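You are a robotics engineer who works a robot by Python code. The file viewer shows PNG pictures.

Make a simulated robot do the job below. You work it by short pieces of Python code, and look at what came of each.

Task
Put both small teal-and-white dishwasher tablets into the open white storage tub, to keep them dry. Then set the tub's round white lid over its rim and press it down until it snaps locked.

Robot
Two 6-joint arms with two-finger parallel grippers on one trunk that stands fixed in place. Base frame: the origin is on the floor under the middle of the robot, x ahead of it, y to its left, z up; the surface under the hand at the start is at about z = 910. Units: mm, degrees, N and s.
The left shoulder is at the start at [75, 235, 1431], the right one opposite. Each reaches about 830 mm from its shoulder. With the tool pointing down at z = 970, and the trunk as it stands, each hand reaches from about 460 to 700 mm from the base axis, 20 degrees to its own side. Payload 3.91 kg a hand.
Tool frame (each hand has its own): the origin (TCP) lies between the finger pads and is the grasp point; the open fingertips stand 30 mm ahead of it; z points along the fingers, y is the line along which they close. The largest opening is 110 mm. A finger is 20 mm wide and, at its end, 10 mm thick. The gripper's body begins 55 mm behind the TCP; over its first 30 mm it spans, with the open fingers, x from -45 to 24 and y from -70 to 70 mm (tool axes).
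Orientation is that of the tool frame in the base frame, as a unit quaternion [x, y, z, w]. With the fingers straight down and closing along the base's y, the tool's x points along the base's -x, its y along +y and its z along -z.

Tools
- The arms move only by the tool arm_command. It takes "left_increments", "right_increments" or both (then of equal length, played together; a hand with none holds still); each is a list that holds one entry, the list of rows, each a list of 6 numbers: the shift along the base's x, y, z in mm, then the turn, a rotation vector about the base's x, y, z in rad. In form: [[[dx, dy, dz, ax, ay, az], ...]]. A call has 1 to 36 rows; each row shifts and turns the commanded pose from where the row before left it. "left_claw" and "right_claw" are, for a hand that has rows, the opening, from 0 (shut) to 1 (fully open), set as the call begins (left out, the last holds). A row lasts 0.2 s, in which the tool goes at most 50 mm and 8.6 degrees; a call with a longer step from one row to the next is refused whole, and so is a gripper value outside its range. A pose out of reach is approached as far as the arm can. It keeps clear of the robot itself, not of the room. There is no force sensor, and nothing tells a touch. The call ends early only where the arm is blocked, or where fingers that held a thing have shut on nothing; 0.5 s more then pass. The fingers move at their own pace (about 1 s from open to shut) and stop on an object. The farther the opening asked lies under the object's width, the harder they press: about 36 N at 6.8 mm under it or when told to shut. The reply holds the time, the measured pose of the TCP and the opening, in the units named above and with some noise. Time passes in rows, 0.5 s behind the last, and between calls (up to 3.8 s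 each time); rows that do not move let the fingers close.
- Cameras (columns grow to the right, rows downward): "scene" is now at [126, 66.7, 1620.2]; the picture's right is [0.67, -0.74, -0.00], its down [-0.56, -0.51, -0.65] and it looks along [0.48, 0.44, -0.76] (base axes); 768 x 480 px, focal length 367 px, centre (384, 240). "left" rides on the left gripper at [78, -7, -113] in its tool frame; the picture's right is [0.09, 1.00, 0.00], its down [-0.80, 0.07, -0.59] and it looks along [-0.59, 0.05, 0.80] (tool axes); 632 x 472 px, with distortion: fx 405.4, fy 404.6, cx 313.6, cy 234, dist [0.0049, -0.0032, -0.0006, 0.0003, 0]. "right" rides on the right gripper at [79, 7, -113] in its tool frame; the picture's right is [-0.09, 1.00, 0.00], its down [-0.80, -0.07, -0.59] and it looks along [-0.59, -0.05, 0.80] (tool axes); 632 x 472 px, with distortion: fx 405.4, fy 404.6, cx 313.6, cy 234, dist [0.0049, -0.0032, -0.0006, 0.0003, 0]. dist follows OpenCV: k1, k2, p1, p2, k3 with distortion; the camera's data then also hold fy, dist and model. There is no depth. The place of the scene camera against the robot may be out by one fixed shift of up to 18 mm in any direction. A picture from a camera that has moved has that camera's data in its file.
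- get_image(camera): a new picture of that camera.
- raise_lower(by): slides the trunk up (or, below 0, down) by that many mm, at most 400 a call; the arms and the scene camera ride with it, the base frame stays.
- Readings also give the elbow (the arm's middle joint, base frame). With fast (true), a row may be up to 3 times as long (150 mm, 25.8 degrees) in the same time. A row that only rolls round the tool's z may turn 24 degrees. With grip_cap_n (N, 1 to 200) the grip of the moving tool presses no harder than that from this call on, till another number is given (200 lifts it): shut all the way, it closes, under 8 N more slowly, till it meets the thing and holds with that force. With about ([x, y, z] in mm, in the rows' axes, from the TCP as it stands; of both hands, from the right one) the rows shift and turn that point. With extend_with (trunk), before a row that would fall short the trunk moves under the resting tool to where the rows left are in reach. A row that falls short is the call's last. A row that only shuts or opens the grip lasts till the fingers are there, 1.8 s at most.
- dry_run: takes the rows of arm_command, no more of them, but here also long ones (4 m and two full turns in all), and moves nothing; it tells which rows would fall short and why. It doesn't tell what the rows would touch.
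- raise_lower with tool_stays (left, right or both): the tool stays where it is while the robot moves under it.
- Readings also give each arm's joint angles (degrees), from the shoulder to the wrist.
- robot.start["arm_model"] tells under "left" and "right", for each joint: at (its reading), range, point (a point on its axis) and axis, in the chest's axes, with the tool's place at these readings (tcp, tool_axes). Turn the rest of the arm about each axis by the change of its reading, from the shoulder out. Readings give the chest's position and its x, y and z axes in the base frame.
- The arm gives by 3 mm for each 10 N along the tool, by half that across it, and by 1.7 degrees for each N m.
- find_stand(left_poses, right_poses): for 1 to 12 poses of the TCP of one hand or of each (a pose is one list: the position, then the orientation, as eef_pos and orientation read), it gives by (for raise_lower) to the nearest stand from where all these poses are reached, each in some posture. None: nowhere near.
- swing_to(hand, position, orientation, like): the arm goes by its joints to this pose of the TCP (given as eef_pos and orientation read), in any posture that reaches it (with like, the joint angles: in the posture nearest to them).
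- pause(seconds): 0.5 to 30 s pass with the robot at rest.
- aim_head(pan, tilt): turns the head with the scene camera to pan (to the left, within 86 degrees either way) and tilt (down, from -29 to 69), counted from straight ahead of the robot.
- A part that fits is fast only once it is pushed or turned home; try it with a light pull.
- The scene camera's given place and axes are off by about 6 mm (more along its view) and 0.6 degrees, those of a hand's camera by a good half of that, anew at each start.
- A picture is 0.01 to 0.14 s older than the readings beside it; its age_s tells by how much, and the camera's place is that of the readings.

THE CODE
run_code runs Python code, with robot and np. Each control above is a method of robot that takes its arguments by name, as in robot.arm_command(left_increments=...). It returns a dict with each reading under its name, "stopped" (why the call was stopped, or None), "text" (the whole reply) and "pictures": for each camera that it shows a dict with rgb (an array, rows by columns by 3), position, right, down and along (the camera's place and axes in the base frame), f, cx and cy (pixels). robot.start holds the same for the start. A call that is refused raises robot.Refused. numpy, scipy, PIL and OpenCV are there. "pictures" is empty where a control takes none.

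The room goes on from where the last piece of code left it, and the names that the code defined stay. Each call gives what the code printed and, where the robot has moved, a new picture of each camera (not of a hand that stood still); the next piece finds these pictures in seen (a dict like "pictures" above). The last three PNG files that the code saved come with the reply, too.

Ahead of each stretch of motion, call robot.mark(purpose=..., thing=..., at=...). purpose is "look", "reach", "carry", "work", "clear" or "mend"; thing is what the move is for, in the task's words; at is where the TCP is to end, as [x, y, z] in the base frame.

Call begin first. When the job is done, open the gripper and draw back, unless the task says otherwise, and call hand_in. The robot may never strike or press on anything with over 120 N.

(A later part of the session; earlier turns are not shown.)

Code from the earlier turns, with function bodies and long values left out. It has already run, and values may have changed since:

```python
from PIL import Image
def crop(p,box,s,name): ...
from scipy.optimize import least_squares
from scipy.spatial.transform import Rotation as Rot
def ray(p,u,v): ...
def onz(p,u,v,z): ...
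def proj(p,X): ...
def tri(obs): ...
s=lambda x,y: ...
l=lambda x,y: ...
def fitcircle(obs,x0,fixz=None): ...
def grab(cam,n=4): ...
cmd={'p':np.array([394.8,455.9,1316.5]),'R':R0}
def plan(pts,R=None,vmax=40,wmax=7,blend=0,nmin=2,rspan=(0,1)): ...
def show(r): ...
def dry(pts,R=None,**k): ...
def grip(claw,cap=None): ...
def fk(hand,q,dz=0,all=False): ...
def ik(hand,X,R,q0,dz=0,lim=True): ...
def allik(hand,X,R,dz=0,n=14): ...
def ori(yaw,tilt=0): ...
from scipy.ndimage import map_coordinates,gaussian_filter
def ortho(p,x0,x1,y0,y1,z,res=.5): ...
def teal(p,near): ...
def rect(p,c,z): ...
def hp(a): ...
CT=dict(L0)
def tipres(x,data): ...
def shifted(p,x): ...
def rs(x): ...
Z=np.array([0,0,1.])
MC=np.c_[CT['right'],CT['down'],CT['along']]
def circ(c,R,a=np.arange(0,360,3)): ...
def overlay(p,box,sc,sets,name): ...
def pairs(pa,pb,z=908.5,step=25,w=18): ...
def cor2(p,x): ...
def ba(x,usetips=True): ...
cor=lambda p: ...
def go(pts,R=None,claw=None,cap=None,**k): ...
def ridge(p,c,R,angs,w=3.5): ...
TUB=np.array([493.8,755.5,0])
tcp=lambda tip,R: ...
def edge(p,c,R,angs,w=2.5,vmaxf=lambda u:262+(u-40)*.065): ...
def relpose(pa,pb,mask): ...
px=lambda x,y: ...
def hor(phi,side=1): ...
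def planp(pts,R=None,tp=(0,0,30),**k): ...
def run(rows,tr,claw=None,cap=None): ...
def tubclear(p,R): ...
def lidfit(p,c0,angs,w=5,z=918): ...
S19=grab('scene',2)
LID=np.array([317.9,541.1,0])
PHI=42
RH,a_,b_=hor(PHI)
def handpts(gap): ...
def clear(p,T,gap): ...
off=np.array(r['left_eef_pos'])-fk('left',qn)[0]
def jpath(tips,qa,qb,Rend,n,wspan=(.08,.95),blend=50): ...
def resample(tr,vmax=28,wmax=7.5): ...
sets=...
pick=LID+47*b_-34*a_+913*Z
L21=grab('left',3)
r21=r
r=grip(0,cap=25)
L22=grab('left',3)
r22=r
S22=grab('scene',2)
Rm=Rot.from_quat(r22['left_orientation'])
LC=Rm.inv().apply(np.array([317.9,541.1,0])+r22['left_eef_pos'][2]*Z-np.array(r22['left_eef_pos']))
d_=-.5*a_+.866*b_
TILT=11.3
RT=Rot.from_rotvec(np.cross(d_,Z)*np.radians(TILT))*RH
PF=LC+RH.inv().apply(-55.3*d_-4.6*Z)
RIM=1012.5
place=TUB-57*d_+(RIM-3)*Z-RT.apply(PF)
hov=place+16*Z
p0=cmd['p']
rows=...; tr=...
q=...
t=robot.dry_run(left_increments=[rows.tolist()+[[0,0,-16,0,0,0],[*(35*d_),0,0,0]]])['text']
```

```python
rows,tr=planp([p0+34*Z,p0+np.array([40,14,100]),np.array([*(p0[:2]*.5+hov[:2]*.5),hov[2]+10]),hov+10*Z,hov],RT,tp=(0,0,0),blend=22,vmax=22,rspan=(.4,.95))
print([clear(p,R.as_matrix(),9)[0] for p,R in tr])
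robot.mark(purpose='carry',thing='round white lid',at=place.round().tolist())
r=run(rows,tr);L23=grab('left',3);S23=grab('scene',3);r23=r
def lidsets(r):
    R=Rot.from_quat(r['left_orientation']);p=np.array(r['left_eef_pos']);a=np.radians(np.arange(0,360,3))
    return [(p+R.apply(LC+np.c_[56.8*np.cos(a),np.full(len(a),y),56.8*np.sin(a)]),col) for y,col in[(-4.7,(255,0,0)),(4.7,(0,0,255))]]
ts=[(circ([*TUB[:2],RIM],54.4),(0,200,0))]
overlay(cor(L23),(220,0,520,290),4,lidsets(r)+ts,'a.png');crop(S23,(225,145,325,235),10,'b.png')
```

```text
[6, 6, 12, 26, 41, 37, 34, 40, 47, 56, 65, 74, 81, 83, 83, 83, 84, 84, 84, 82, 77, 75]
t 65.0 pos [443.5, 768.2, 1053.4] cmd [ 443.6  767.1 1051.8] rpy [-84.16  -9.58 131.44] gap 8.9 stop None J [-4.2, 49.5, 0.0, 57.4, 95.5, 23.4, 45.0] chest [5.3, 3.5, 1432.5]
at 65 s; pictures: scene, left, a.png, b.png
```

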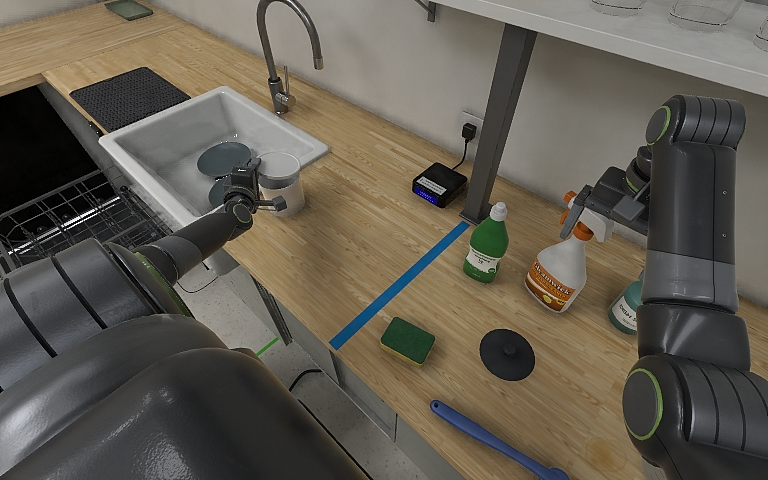

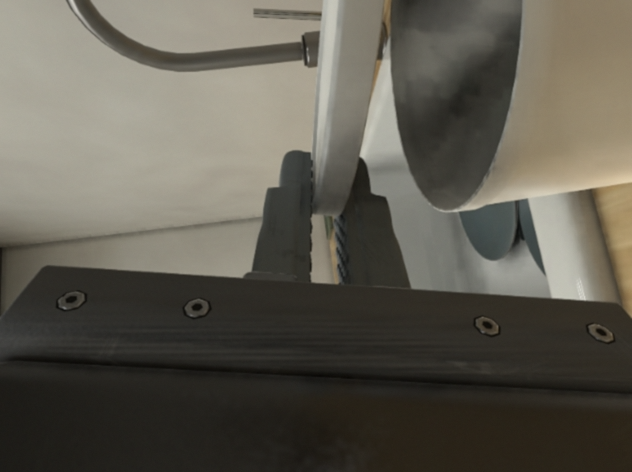

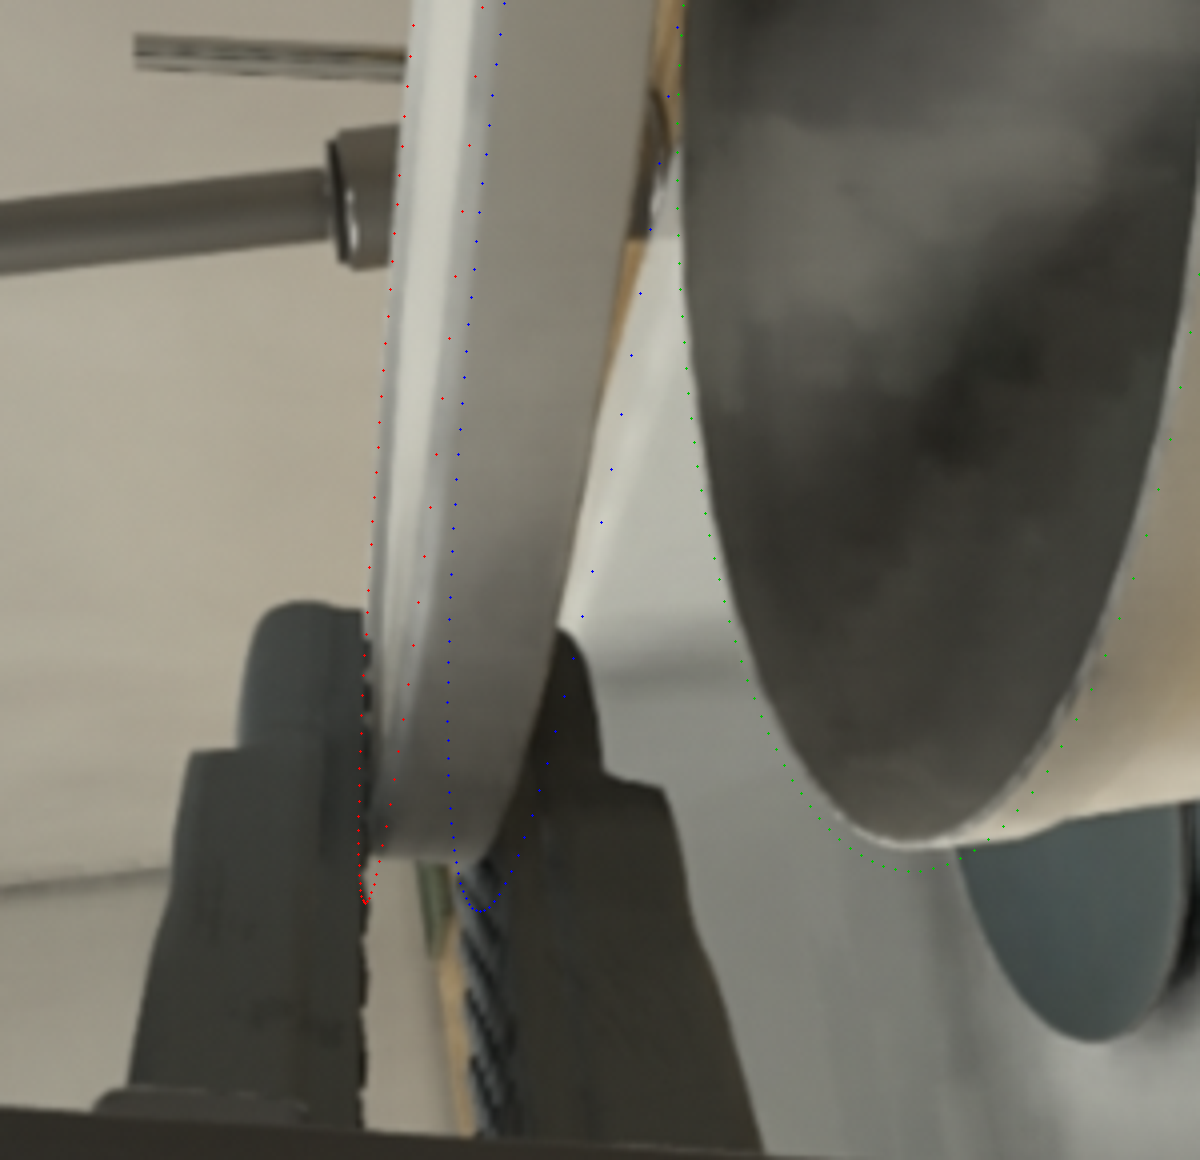

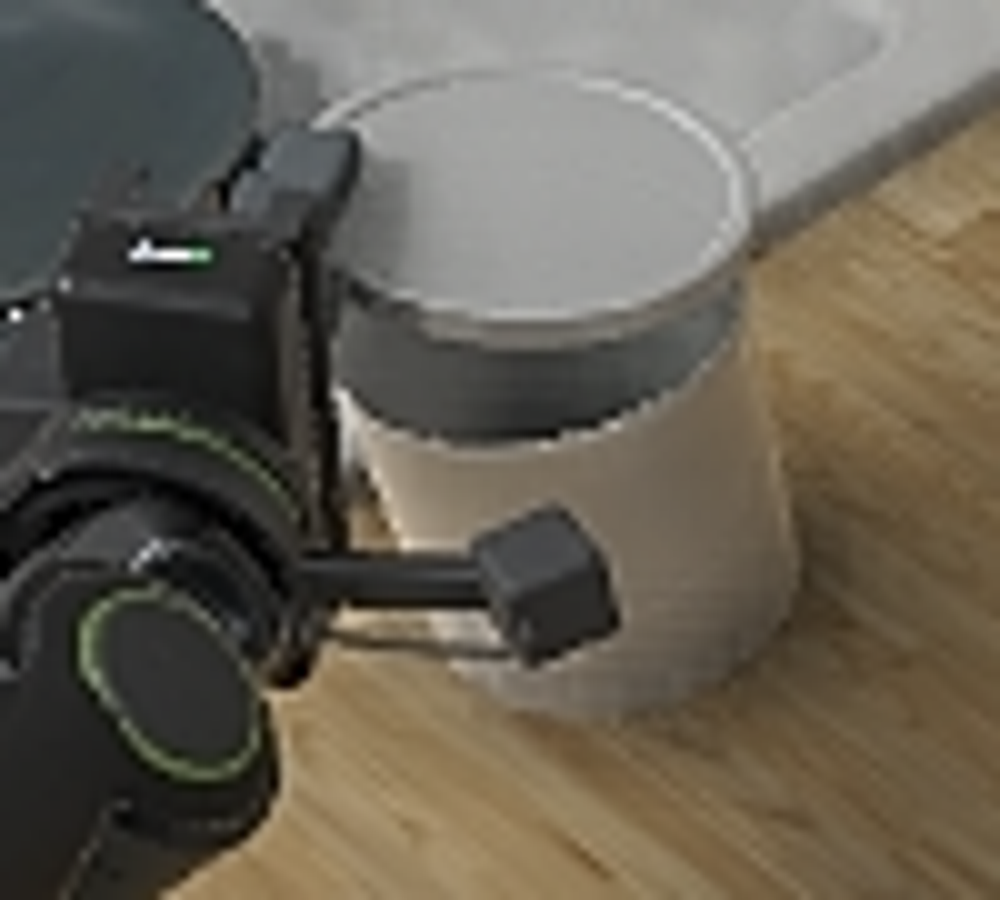

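```python
def camR(p):return np.c_[p['right'],p['down'],p['along']]
def toolpose(p):
    Rt=Rot.from_matrix(camR(p)@np.linalg.inv(MC));return p['position']-Rt.apply(CT['position']),Rt
for p,rr in[(L21,r21),(L22,r22),(L23,r23)]:
    X,R=toolpose(p);print((X-rr['left_eef_pos']).round(2),np.degrees((R*Rot.from_quat(rr['left_orientation']).inv()).as_rotvec()).round(2))
c23=cor(L23)
# inner (dark) edge of the tub's opening
g=L23['rgb'].mean(2)
def curvefit(cam,g,make,x0,angs,sign,w=7,it=3,prior=None):
    x=np.array(x0,float)
    for k in range(it):
        uv=proj(cam,make(x,angs));tn=proj(cam,make(x,angs+.5))-uv;tn/=np.linalg.norm(tn,axis=1)[:,None];n=np.c_[tn[:,1],-tn[:,0]]
        cen=proj(cam,make(x,np.arange(0,360,10.)).mean(0))[0];n*=np.sign(((uv-cen)*n).sum(1))[:,None]
        ok=(uv[:,1]>4);ss=np.arange(-w,w,.1);obs=[]
        for u,nn in zip(uv,n):
            v=map_coordinates(g,[u[1]+ss*nn[1],u[0]+ss*nn[0]],order=1,mode='nearest');obs.append(u+nn*ss[(sign*gaussian_filter(v,6,order=1,mode='nearest')).argmax()])
        obs=np.array(obs)
        f=least_squares(lambda y:np.r_[((proj(cam,make(y,angs))-obs)*n).sum(1)[ok],(y-x0)*(0 if prior is None else prior)],x,loss='soft_l1',f_scale=.5);x=f.x
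    return x,f.fun.std()
for Rin in(52.8,53.3):print(Rin,curvefit(c23,g,lambda x,a:circ(x,Rin,a),[494.3,753.8,1012.5],np.arange(0,360,4.),1))
# lid in the hand, from its place on the counter
c22=cor(L22);X22,R22=toolpose(L22);X23,R23=toolpose(L23)
o,dd=ray(c22,220+425/4-.5,858/4-.5);n=np.cross(Z,dd);n/=np.linalg.norm(n);c=np.array([317.9,541.1,915])
e=(o-c)@n-56.8;print('tangent err',e,n);c=c+e*n
LCc=R22.inv().apply(c-X22);LCc[1]=0;print(LCc,'lid now',X23+R23.apply(LCc),'far edge',X23+R23.apply(LCc+RH.inv().apply(-55.3*d_-4.6*Z)),X23)
```

```text
[-0.46  1.31  0.32] [ 0.09  0.11 -0.01]
[ 0.03 -0.07 -0.89] [-0.03  0.12  0.23]
[2.27 0.13 0.22] [ 0.05 -0.11 -0.03]
52.8 (array([ 494.59811491,  754.62420134, 1012.40662278]), np.float64(0.5459748594357258))
53.3 (array([ 495.34425119,  755.69393276, 1011.95635598]), np.float64(0.5505611790845714))
tangent err -2.059555632243601 [-0.9688743   0.24755322  0.        ]
[48.11595483  0.         32.84634723] lid now [ 501.31187953  754.79169298 1042.41126692] far edge [ 552.04319139  738.20221483 1027.23764983] [ 445.76744326  768.3269421  1053.62020382]
at 65 s; pictures: none, as the robot has not moved
```

```python
tgt=cmd['p']+np.array([-2.0,-1.0,-18.0])
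r=go([tgt],RT,vmax=6);L24=grab('left',3);S24=grab('scene',2);r24=r
def rel(p):
    x,e=curvefit(cor(p),p['rgb'].mean(2),lambda x,a:circ(x,53.0,a),[494.9,755,1012.2],ANG,1,w=9,prior=np.array([.15,.15,.05]))
    X,R=toolpose(p);far=X+R.apply(LCc+RH.inv().apply(-55.3*d_-4.6*Z))-x;cen=X+R.apply(LCc)-x;e_=np.cross(Z,d_)
    fin=X+R.apply([10,4.5+14.5,-8])-x
    print('tub',x.round(1),round(e,2),'far edge along d',round(far@d_,1),'z',round(far[2],1),'side',round(cen@e_,1),'finger z',round(fin[2],1));return x
ANG=np.arange(95,236,3.)
x=rel(L24)
overlay(cor(L24),(220,0,520,290),4,[(circ(x,53),(0,200,0))],'a.png');crop(S24,(235,145,315,225),12,'b.png')
```

```text
t 66.1 pos [441.9, 766.6, 1034.7] cmd [ 441.6  766.1 1033.8] rpy [-84.33  -9.57 131.39] gap 8.9 stop None J [-2.6, 47.6, 0.0, 53.2, 86.6, 23.8, 52.4] chest [5.4, 3.5, 1432.5]
tub [ 496.5  767.7 1007. ] 3.0 far edge along d -59.6 z 0.2 side 12.8 finger z 7.0
at 66 s; pictures: scene, left, a.png, b.png
```

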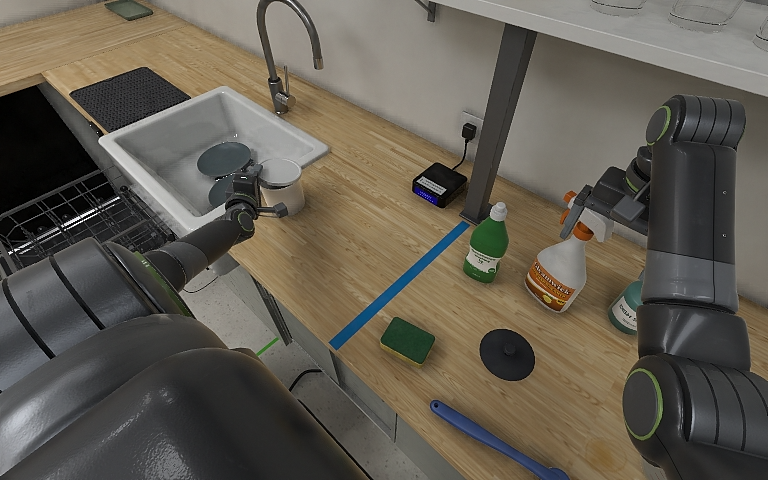

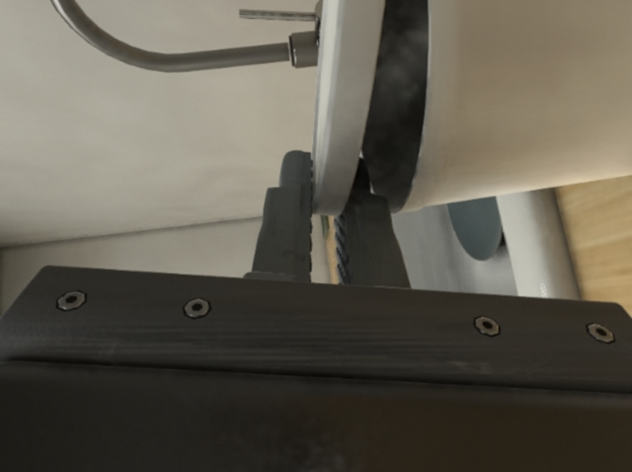

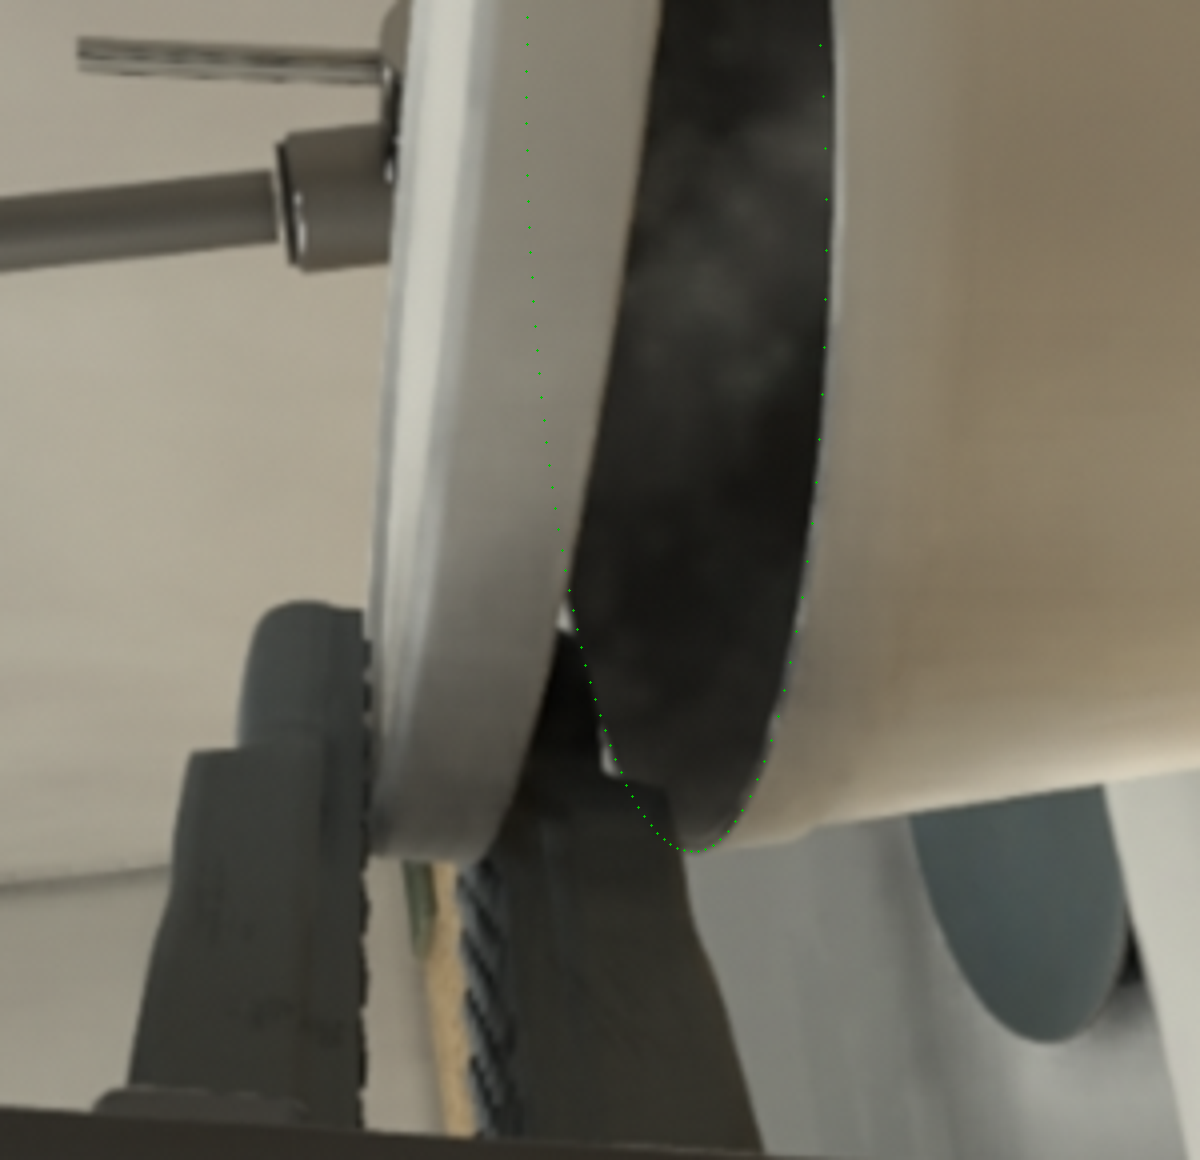

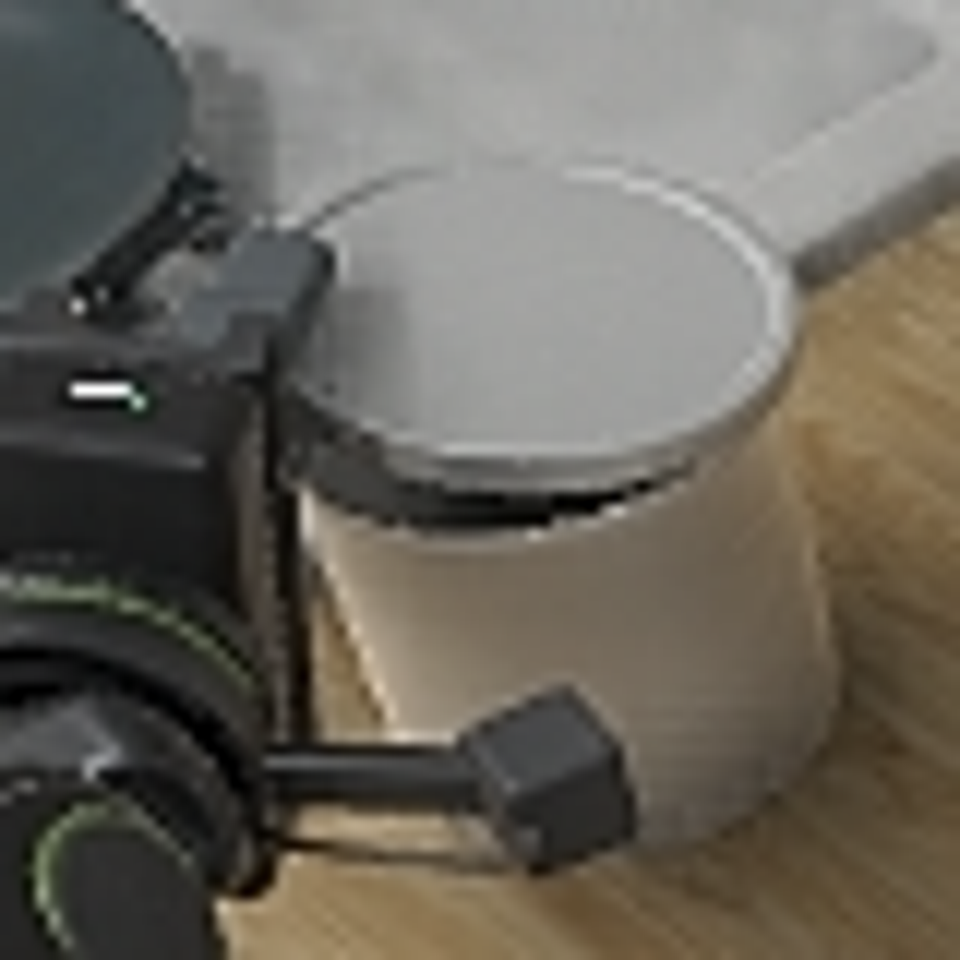

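```python
print(toolpose(L24)[0],r24['left_eef_pos'])
for i in range(4):
    p=robot.get_image(camera='left')['pictures']['left'];print(toolpose(p)[0].round(1),end=' ')
L25=grab('left',6);print(toolpose(L25)[0])
def rel(p,show_=True):
    c=cor(p);g=gaussian_filter(p['rgb'].mean(2),.7);T0=np.array([494.9,755,1012.2]);obs=[]
    uv=proj(c,circ(T0,53,np.arange(172,262,1.)))
    for v in range(6,204,6):
        u0=int(np.interp(v,uv[::-1,1],uv[::-1,0]));us=np.arange(u0-14,u0+16,.1)
        val=map_coordinates(g,[np.full(len(us),v),us],order=3);obs.append([us[np.gradient(val).argmax()],v])
    obs=np.array(obs)
    vd=T0-c['position'];vd[2]=0;vd/=np.linalg.norm(vd)
    def res(x):
        C=proj(c,circ(x,53,np.arange(140,280,.05)));o=[]
        for q in obs:
            i=np.linalg.norm(C-q,axis=1)[:-1].argmin();t=C[i+1]-C[i];t/=np.linalg.norm(t);e=q-C[i];o.append(t[0]*e[1]-t[1]*e[0])
        return np.r_[o,(x-T0)@vd*.7]
    f=least_squares(res,T0,loss='soft_l1',f_scale=.5,diff_step=1e-5);x=f.x
    X,R=toolpose(p);far=X+R.apply(LCc+RH.inv().apply(-55.3*d_-4.6*Z))-x;cen=X+R.apply(LCc)-x;e_=np.cross(Z,d_)
    fin=X+R.apply([10,4.5+14.5,-8])-x
    print('tub',x.round(1),f.fun.std().round(2),'far edge along d',round(far@d_,1),'z',round(far[2],1),'side',round(cen@e_,1),'finger z',round(fin[2],1));return x
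x=rel(L24);x=rel(L25)
overlay(cor(L25),(220,0,520,290),4,[(circ(x,53),(0,200,0))],'a.png')
im=Image.new('RGB',(1500,700))
for i,p in enumerate((S19,S23,S24)):im.paste(Image.fromarray(p['rgb'].astype(np.uint8)).crop((256,150,306,220)).resize((500,700),Image.BICUBIC),(500*i,0))
im.save('b.png')
```

```text
[ 442.93701718  767.19794685 1033.50233937] [441.9, 766.6, 1034.7]
[ 442.9  767.2 1033.5] [ 442.9  767.2 1033.5] [ 442.9  767.2 1033.5] [ 442.9  767.2 1033.5] [ 442.93701718  767.19794685 1033.50233937]
tub [ 493.7  755.1 1010.8] 0.5 far edge along d -58.4 z -3.5 side -0.1 finger z 3.3
tub [ 493.7  755.1 1010.8] 0.52 far edge along d -58.4 z -3.5 side -0.0 finger z 3.3
at 66 s; pictures: a.png, b.png
```

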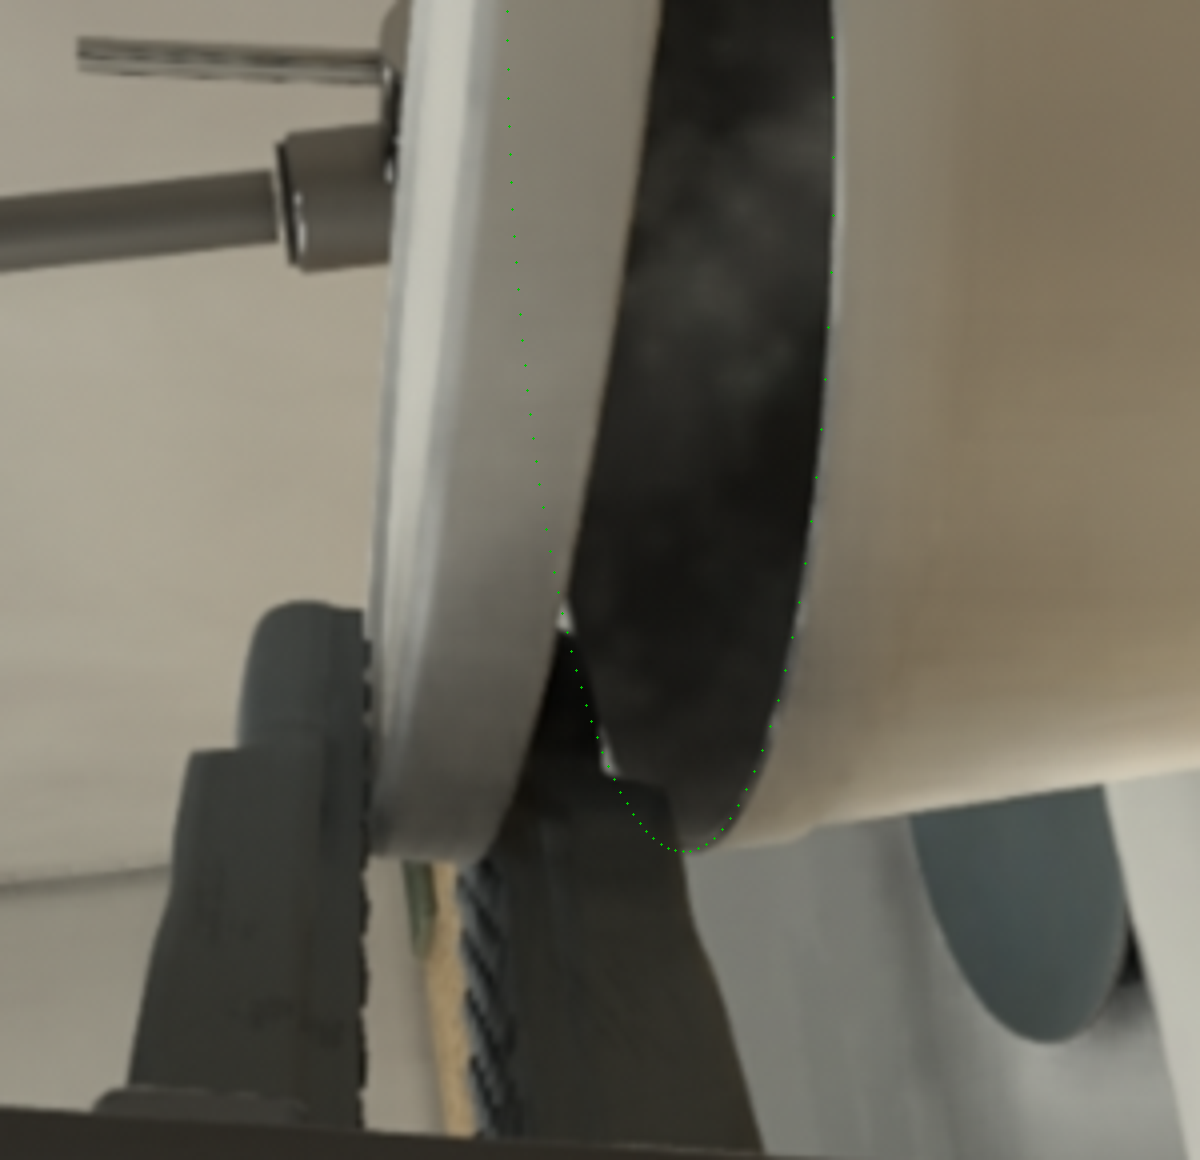

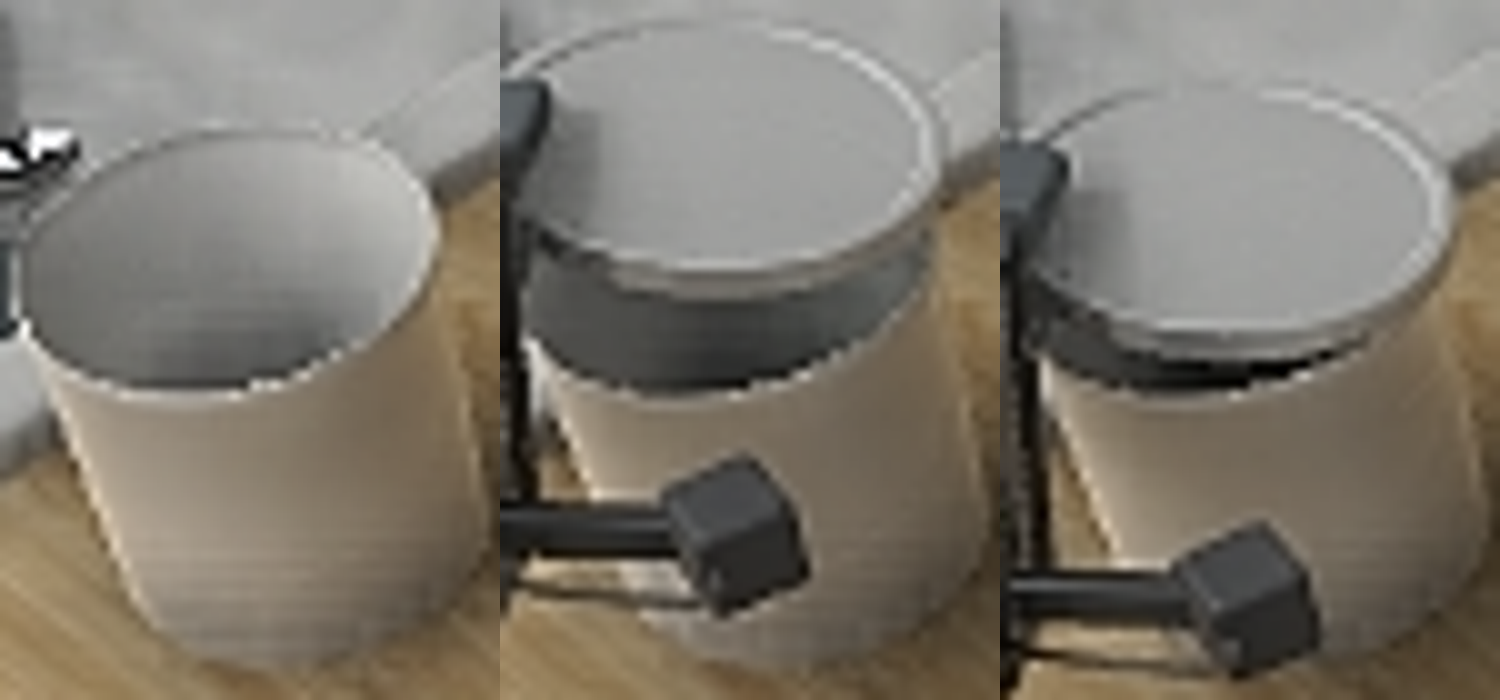

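```python
tgt=cmd['p']+5*d_+.3*Z
robot.mark(purpose='carry',thing='round white lid',at=tgt.round().tolist())
r=go([tgt],RT,vmax=3);L26=grab('left',2);S26=grab('scene',2)
x=rel(L26)
overlay(cor(L26),(220,0,520,290),4,[(circ(x,53),(0,200,0))],'a.png')
```

```text
t 66.8 pos [438.6, 768.2, 1035.9] cmd [ 436.9  767.7 1034.1] rpy [-84.3   -9.46 131.5 ] gap 8.9 stop None J [-3.3, 47.9, 0.0, 53.6, 86.6, 23.9, 53.0] chest [5.2, 3.5, 1432.5]
tub [ 491.9  755.4 1012.1] 0.51 far edge along d -55.2 z -2.8 side 0.6 finger z 4.0
at 67 s; pictures: scene, left, a.png
```

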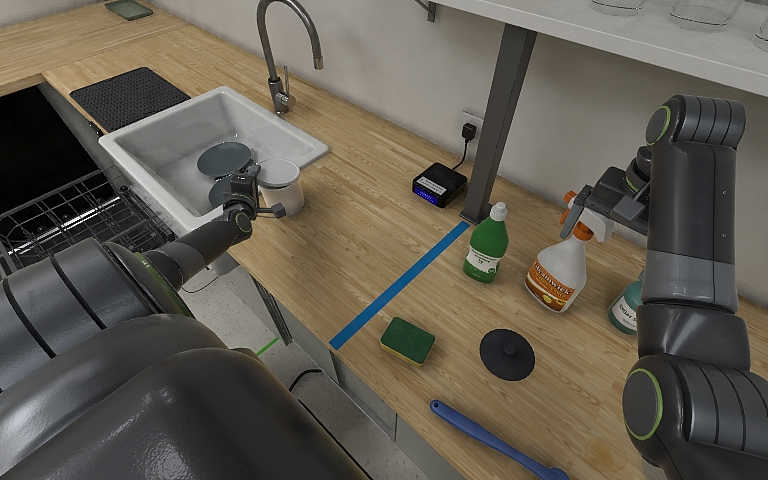

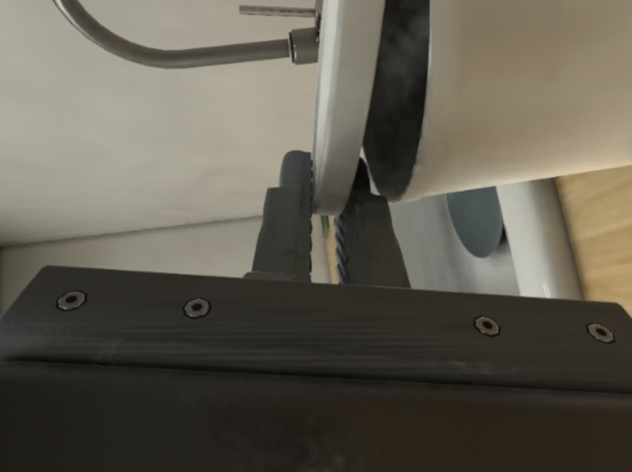

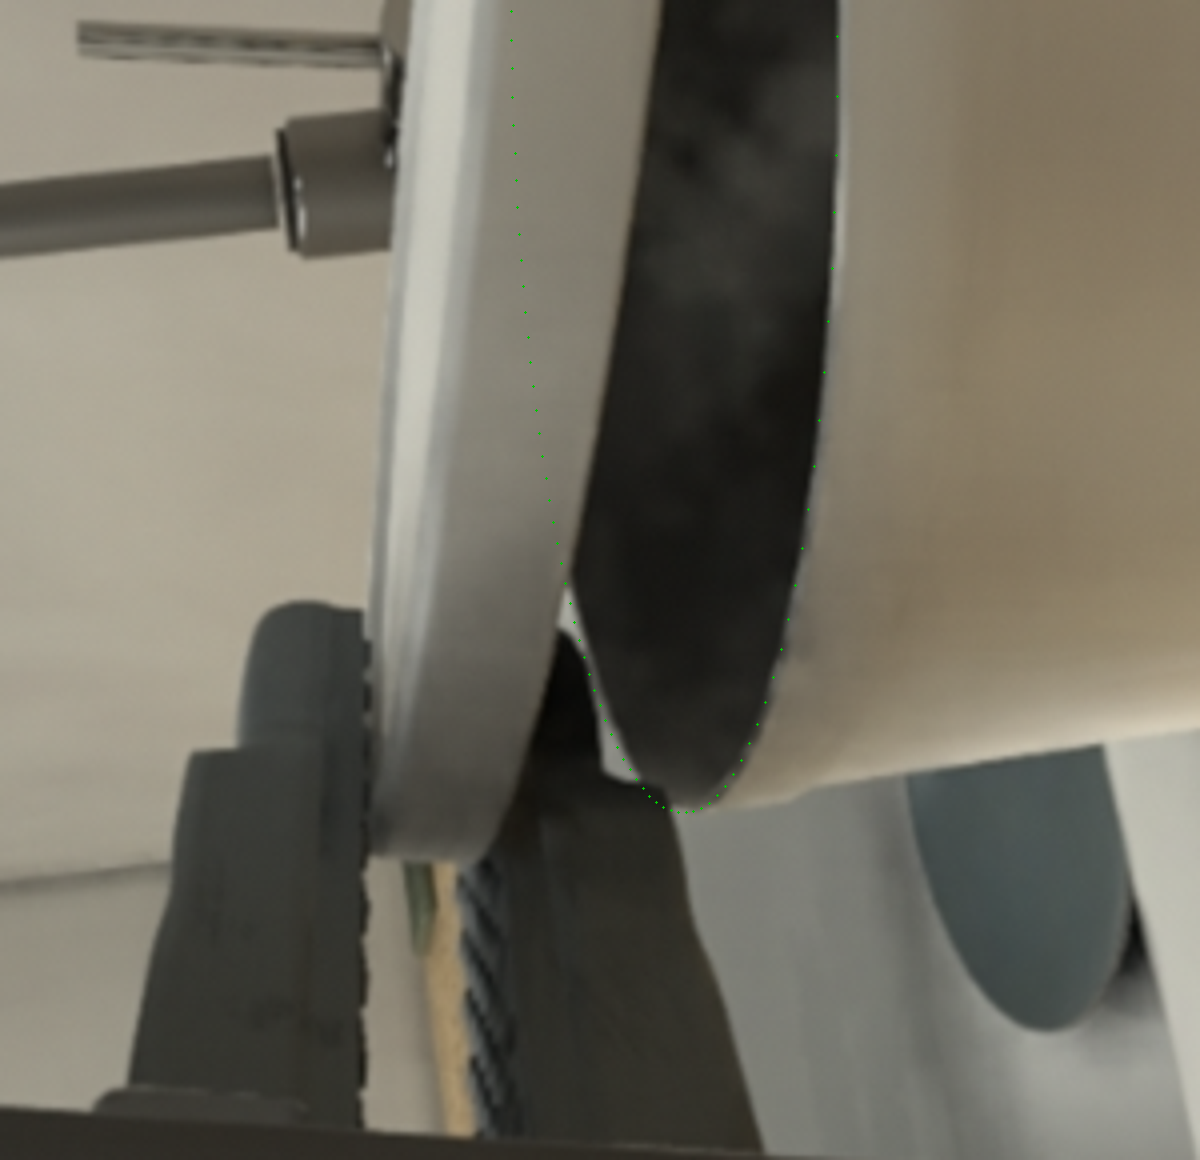

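```python
tgt=cmd['p']+36*d_+1*Z
robot.mark(purpose='clear',thing='round white lid',at=tgt.round().tolist())
r=grip(14/110)
r=go([tgt],RT,vmax=8);L27=grab('left',3);S27=grab('scene',3)
crop(L27,(220,0,520,290),4,'a.png');crop(S27,(235,145,315,225),12,'b.png')
```

```text
t 67.6 pos [436.9, 766.3, 1035.8] cmd [ 436.9  767.7 1034.1] rpy [-84.2   -9.86 131.36] gap 14.0 stop None J [-3.5, 47.8, 0.0, 53.9, 87.1, 23.9, 52.0] chest [5.3, 3.4, 1432.5]
t 69.1 pos [402.2, 779.3, 1036.6] cmd [ 402.6  778.8 1035.1] rpy [-84.2   -9.86 131.36] gap 14.0 stop None J [-8.3, 49.9, 0.0, 55.3, 84.9, 25.1, 58.0] chest [4.9, 3.7, 1432.5]
at 69 s; pictures: scene, left, a.png, b.png
```

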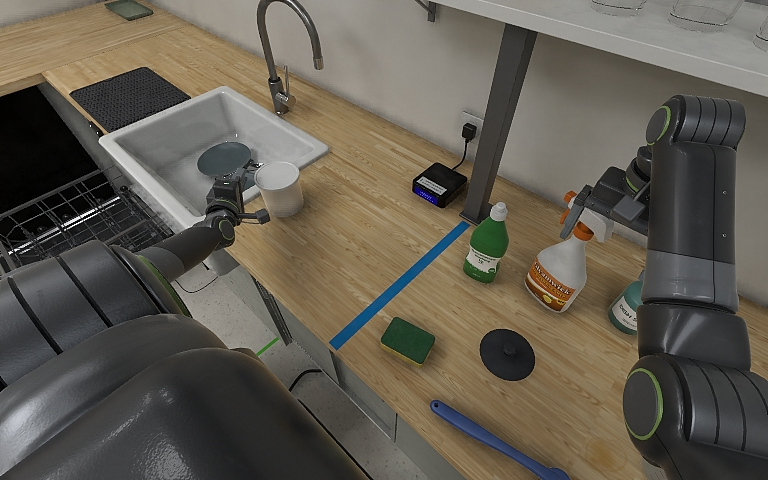

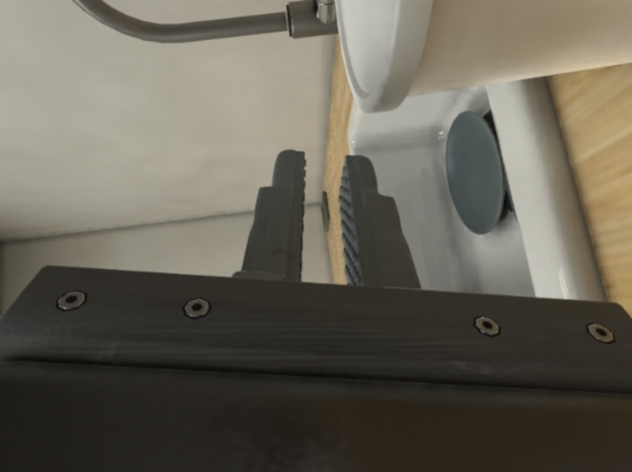

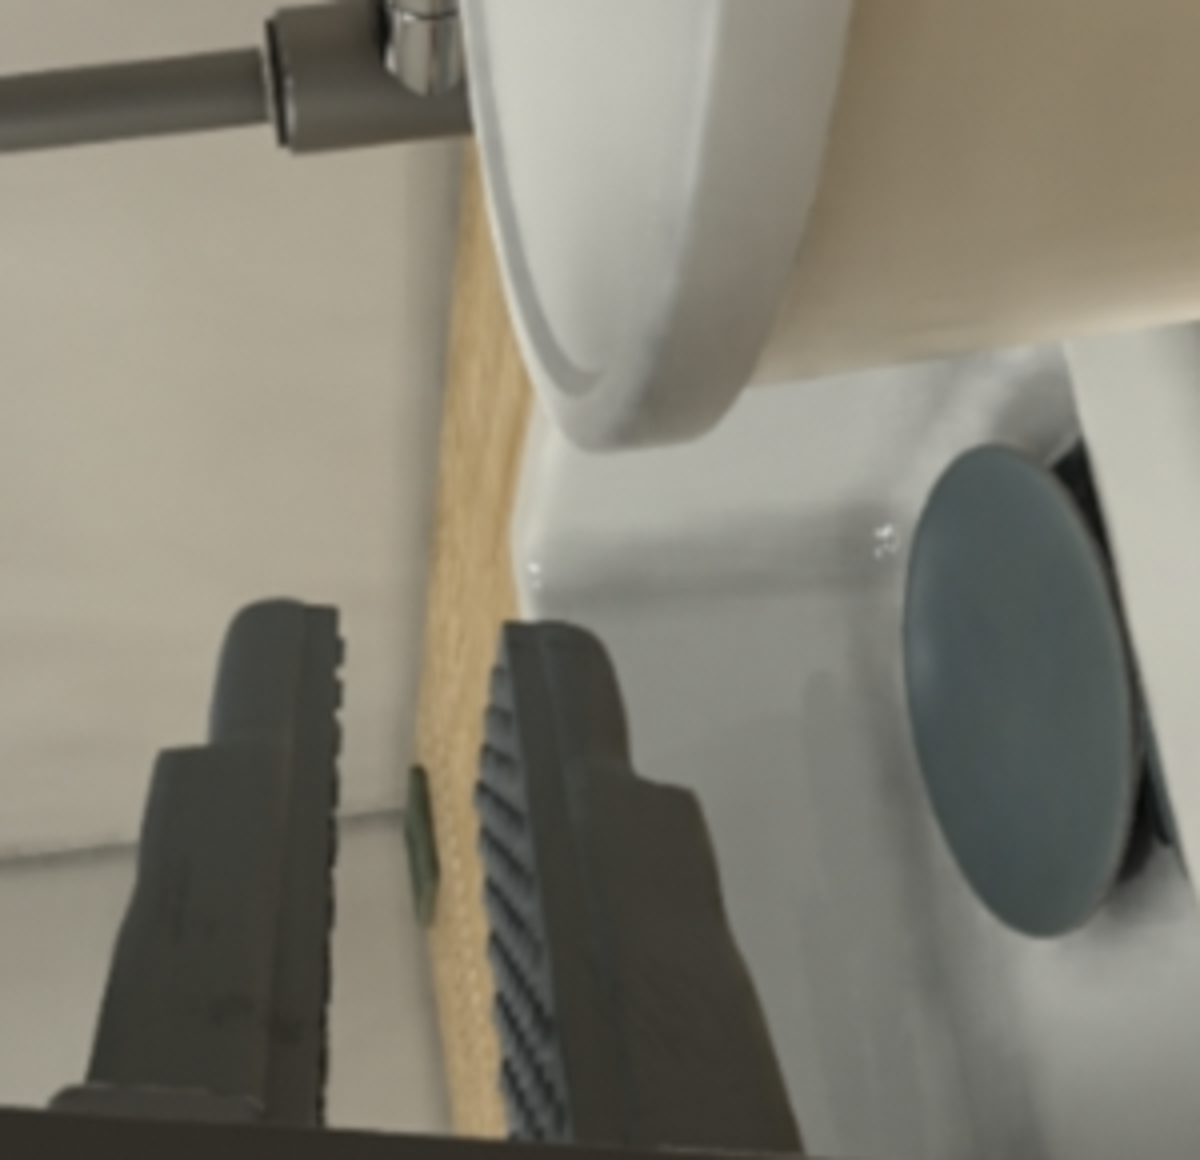

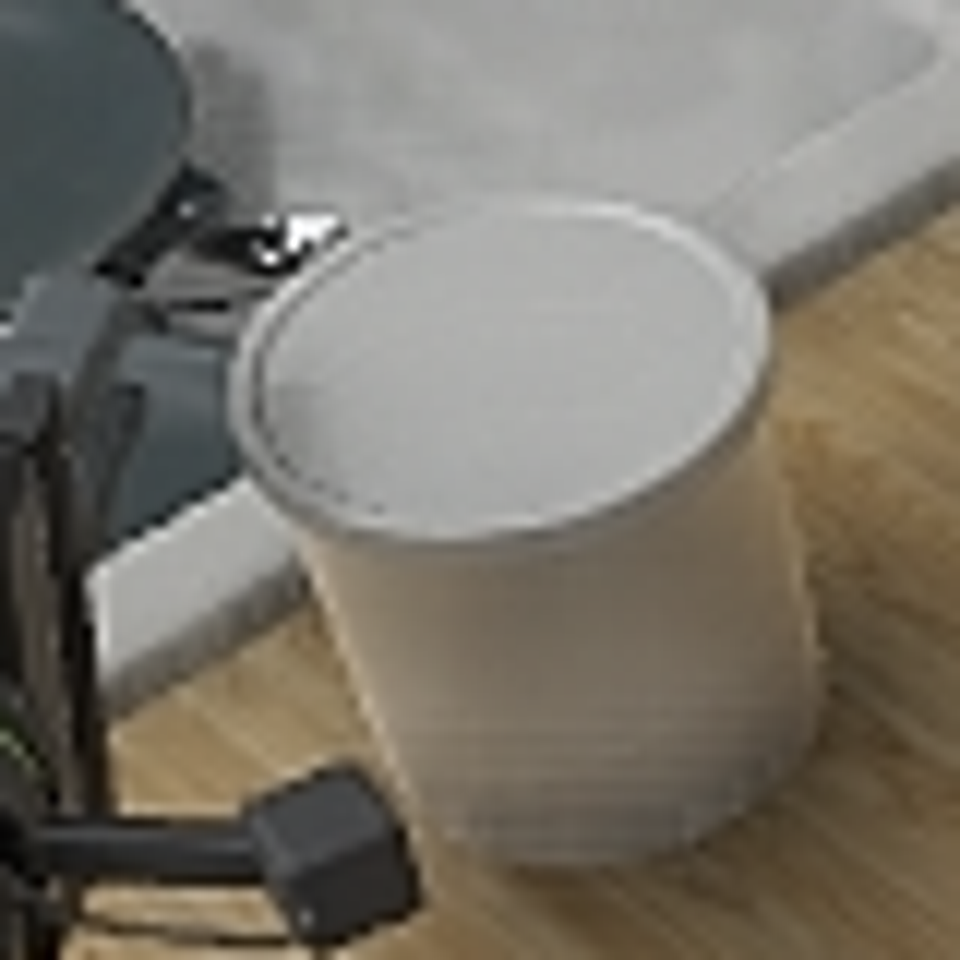

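```python
c27=cor(L27);pq=lambda x,y:np.array([220+(x+.5)/4-.5,(y+.5)/4-.5])
def sdist(C,q):
    i=np.linalg.norm(C-q,axis=1)[:-1].argmin();t=C[i+1]-C[i];t/=np.linalg.norm(t);e=q-C[i];return t[0]*e[1]-t[1]*e[0]
def lidring(x,R,h,a):
    return x[:3]+Rot.from_rotvec(np.radians([x[3],x[4],0])).apply(circ([0,0,h],R,a))
fartop=[pq(*q) for q in[(460,5),(475,140),(500,290),(535,395),(570,438),(603,451)]]
nearbot=[pq(*q) for q in[(852,5),(828,150),(795,275),(752,380),(722,425),(695,440)]]
def res(x):
    A=proj(c27,lidring(x,56.4,9.1,np.arange(20,200,.1)));B=proj(c27,lidring(x,56.8,0,np.arange(120,290,.1)))
    return np.r_[[sdist(A,q) for q in fartop],[sdist(B,q) for q in nearbot],(x[:2]-[492.3,755.7])*.3,x[3:]*.1]
f=least_squares(res,[492,755,1008,.1,.1],diff_step=1e-5);print(f.x.round(2),f.fun.round(1));x27=f.x
for q in[(760,386),(900,364),(1190,319)]:
    o,dd=ray(c27,*pq(*q));n=np.cross(Z,dd);n/=np.linalg.norm(n);s_=((x27[:3]-o)[:2]@dd[:2])/(dd[:2]@dd[:2]);print('wall r',round((o-x27[:3])@n,1),'z',round((o+s_*dd)[2],1))
c24=cor(L24)
for q in[(740,847),(790,836),(830,826),(1000,800),(1190,770)]:
    o,dd=ray(c24,*pq(*q));n=np.cross(Z,dd);n/=np.linalg.norm(n);T=np.array([493.7,755.1,0]);s_=((T-o)[:2]@dd[:2])/(dd[:2]@dd[:2]);print('before: wall r',round((o-T)@n,1),'z',round((o+s_*dd)[2],1))
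a=np.arange(0,360,3.)
overlay(c27,(300,0,520,160),6,[(lidring(x27,56.4,9.1,a),(255,0,0)),(lidring(x27,56.8,0,a),(0,0,255))],'a.png')
print(toolpose(L27)[0])
```

```text
[ 4.91410e+02  7.57760e+02  1.00676e+03 -5.80000e-01 -7.10000e-01] [-0.8  0.1  1.1  0.7 -1.2  1.1 -0.3  0.2 -0.1 -0.4  0.  -0.3 -0.3  0.6
 -0.1 -0.1]
wall r 52.7 z 998.9
wall r 52.3 z 986.0
wall r 51.4 z 959.1
before: wall r 53.1 z 1006.4
before: wall r 52.7 z 1002.1
before: wall r 52.3 z 998.6
before: wall r 51.9 z 983.9
before: wall r 51.3 z 967.4
[ 403.60218244  780.25558319 1035.97701951]
at 69 s; pictures: a.png
```

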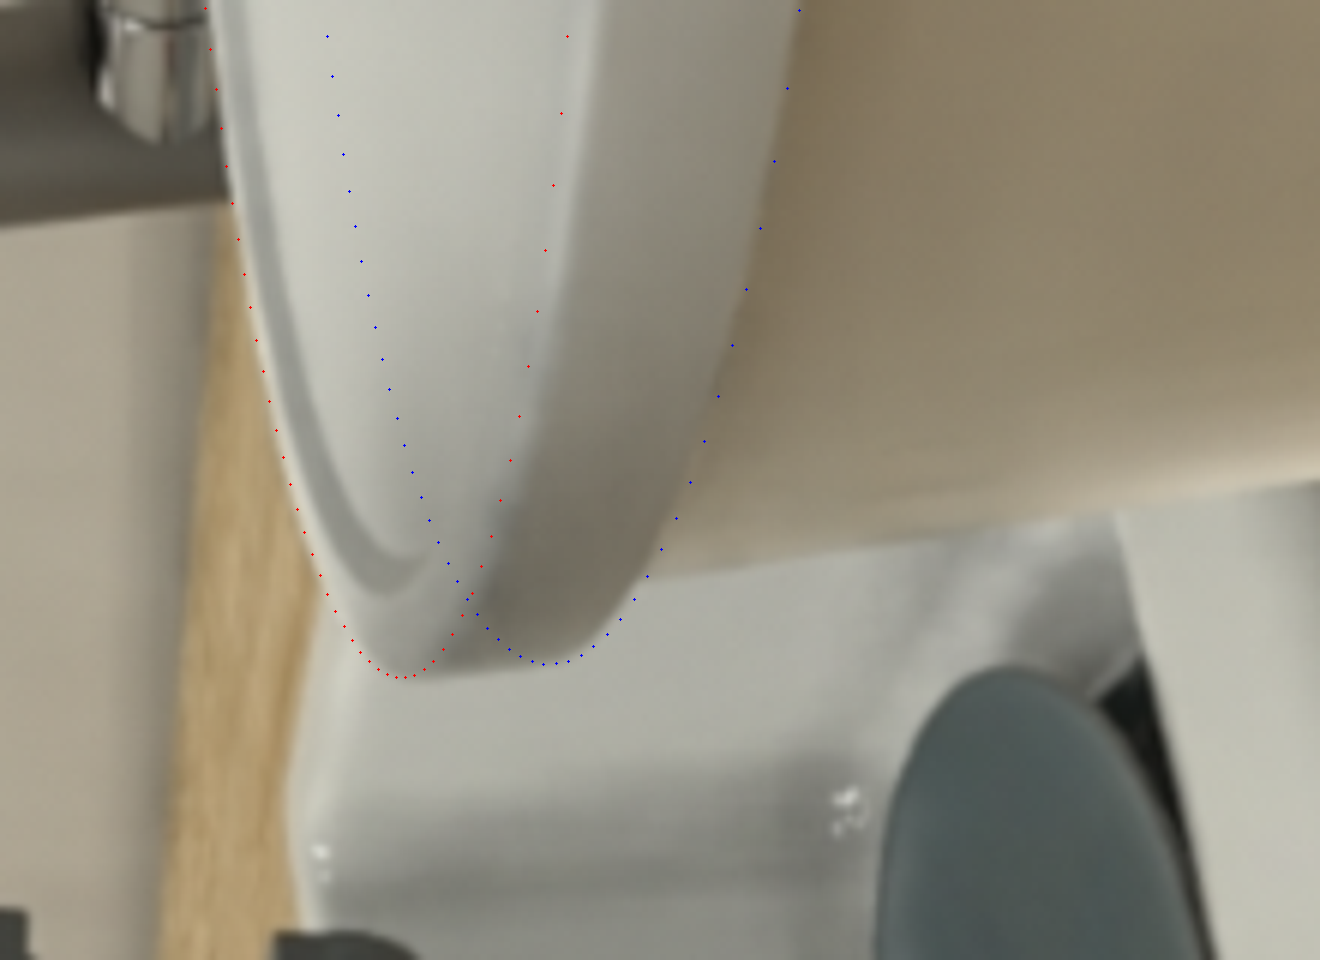

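```python
TUB=np.array([492.0,756.3,0]);LTOP=1014.5
def pitched(th,phi=PHI):
    R,a,b=hor(phi);return Rot.from_rotvec(b*np.radians(th))*R
qn=np.array(r['left_joint angles']);off=np.array(r['left_eef_pos'])-fk('left',qn)[0]
RP=pitched(72);CP=(0,6,30)
t0=cmd['p']+cmd['R'].apply(CP);print(t0)
rows,tr=planp([t0+26*Z,TUB+1056*Z,TUB+(LTOP+8)*Z],RP,tp=CP,blend=25,vmax=25,wmax=7.5,rspan=(0,.95))
q=qn
for p,R in tr:
    q,e=ik('left',p-off,R,q);print((p+R.apply(CP)).round(),q.round(),round(e,1),round(tubclear(p,R)))
print(robot.dry_run(left_increments=[rows.tolist()+[[2,2,-32,0,0,0]]])['text'])
```

```text
[ 423.53838964  799.34180643 1026.31019176]
[ 424.  799. 1029.] [-9. 51.  0. 57. 92. 23. 52.] 0.0 67
[ 424.  799. 1037.] [-11.  54.   0.  63. 112.  20.  36.] 0.0 70
[ 429.  796. 1047.] [-12.  58.   0.  68. 145.  19.   8.] 0.0 73
[ 439.  790. 1053.] [-12.  59.   0.  71. 164.  21.  -8.] 17.0 74
[ 450.  783. 1054.] [-11.  58.   0.  71. 164.  22.  -9.] 57.0 76
[ 461.  776. 1054.] [-10.  56.   0.  70. 164.  23. -10.] 96.6 79
[ 471.  769. 1055.] [ -5.  52.   0.  68. 164.  27. -15.] 135.3 84
[ 482.  762. 1053.] [  7.  46.   0.  60. 164.  36. -26.] 169.8 89
[ 490.  758. 1044.] [ 47.  43.   0.   2. 164.  32. -47.] 172.8 89
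[ 492.  756. 1033.] [ 49.  42.   0.   2. 164.  39. -50.] 185.8 86
[ 492.  756. 1025.] [ 49.  41.   0.   2. 164.  41. -50.] 191.0 81
[ 492.  756. 1022.] [ 49.  41.   0.   2. 164.  41. -50.] 190.3 79
left hand would fall short: row 4, 5, 6, 7, 8, 9, 10, 11 (row 4: joint 4 at its end (1 is at the shoulder); short by 6.0 mm and 3.0 degrees; another posture of the arm reaches the last pose; with extend_with the robot looks for a place from which the rows are in reach)
at 69 s; pictures: scene
```

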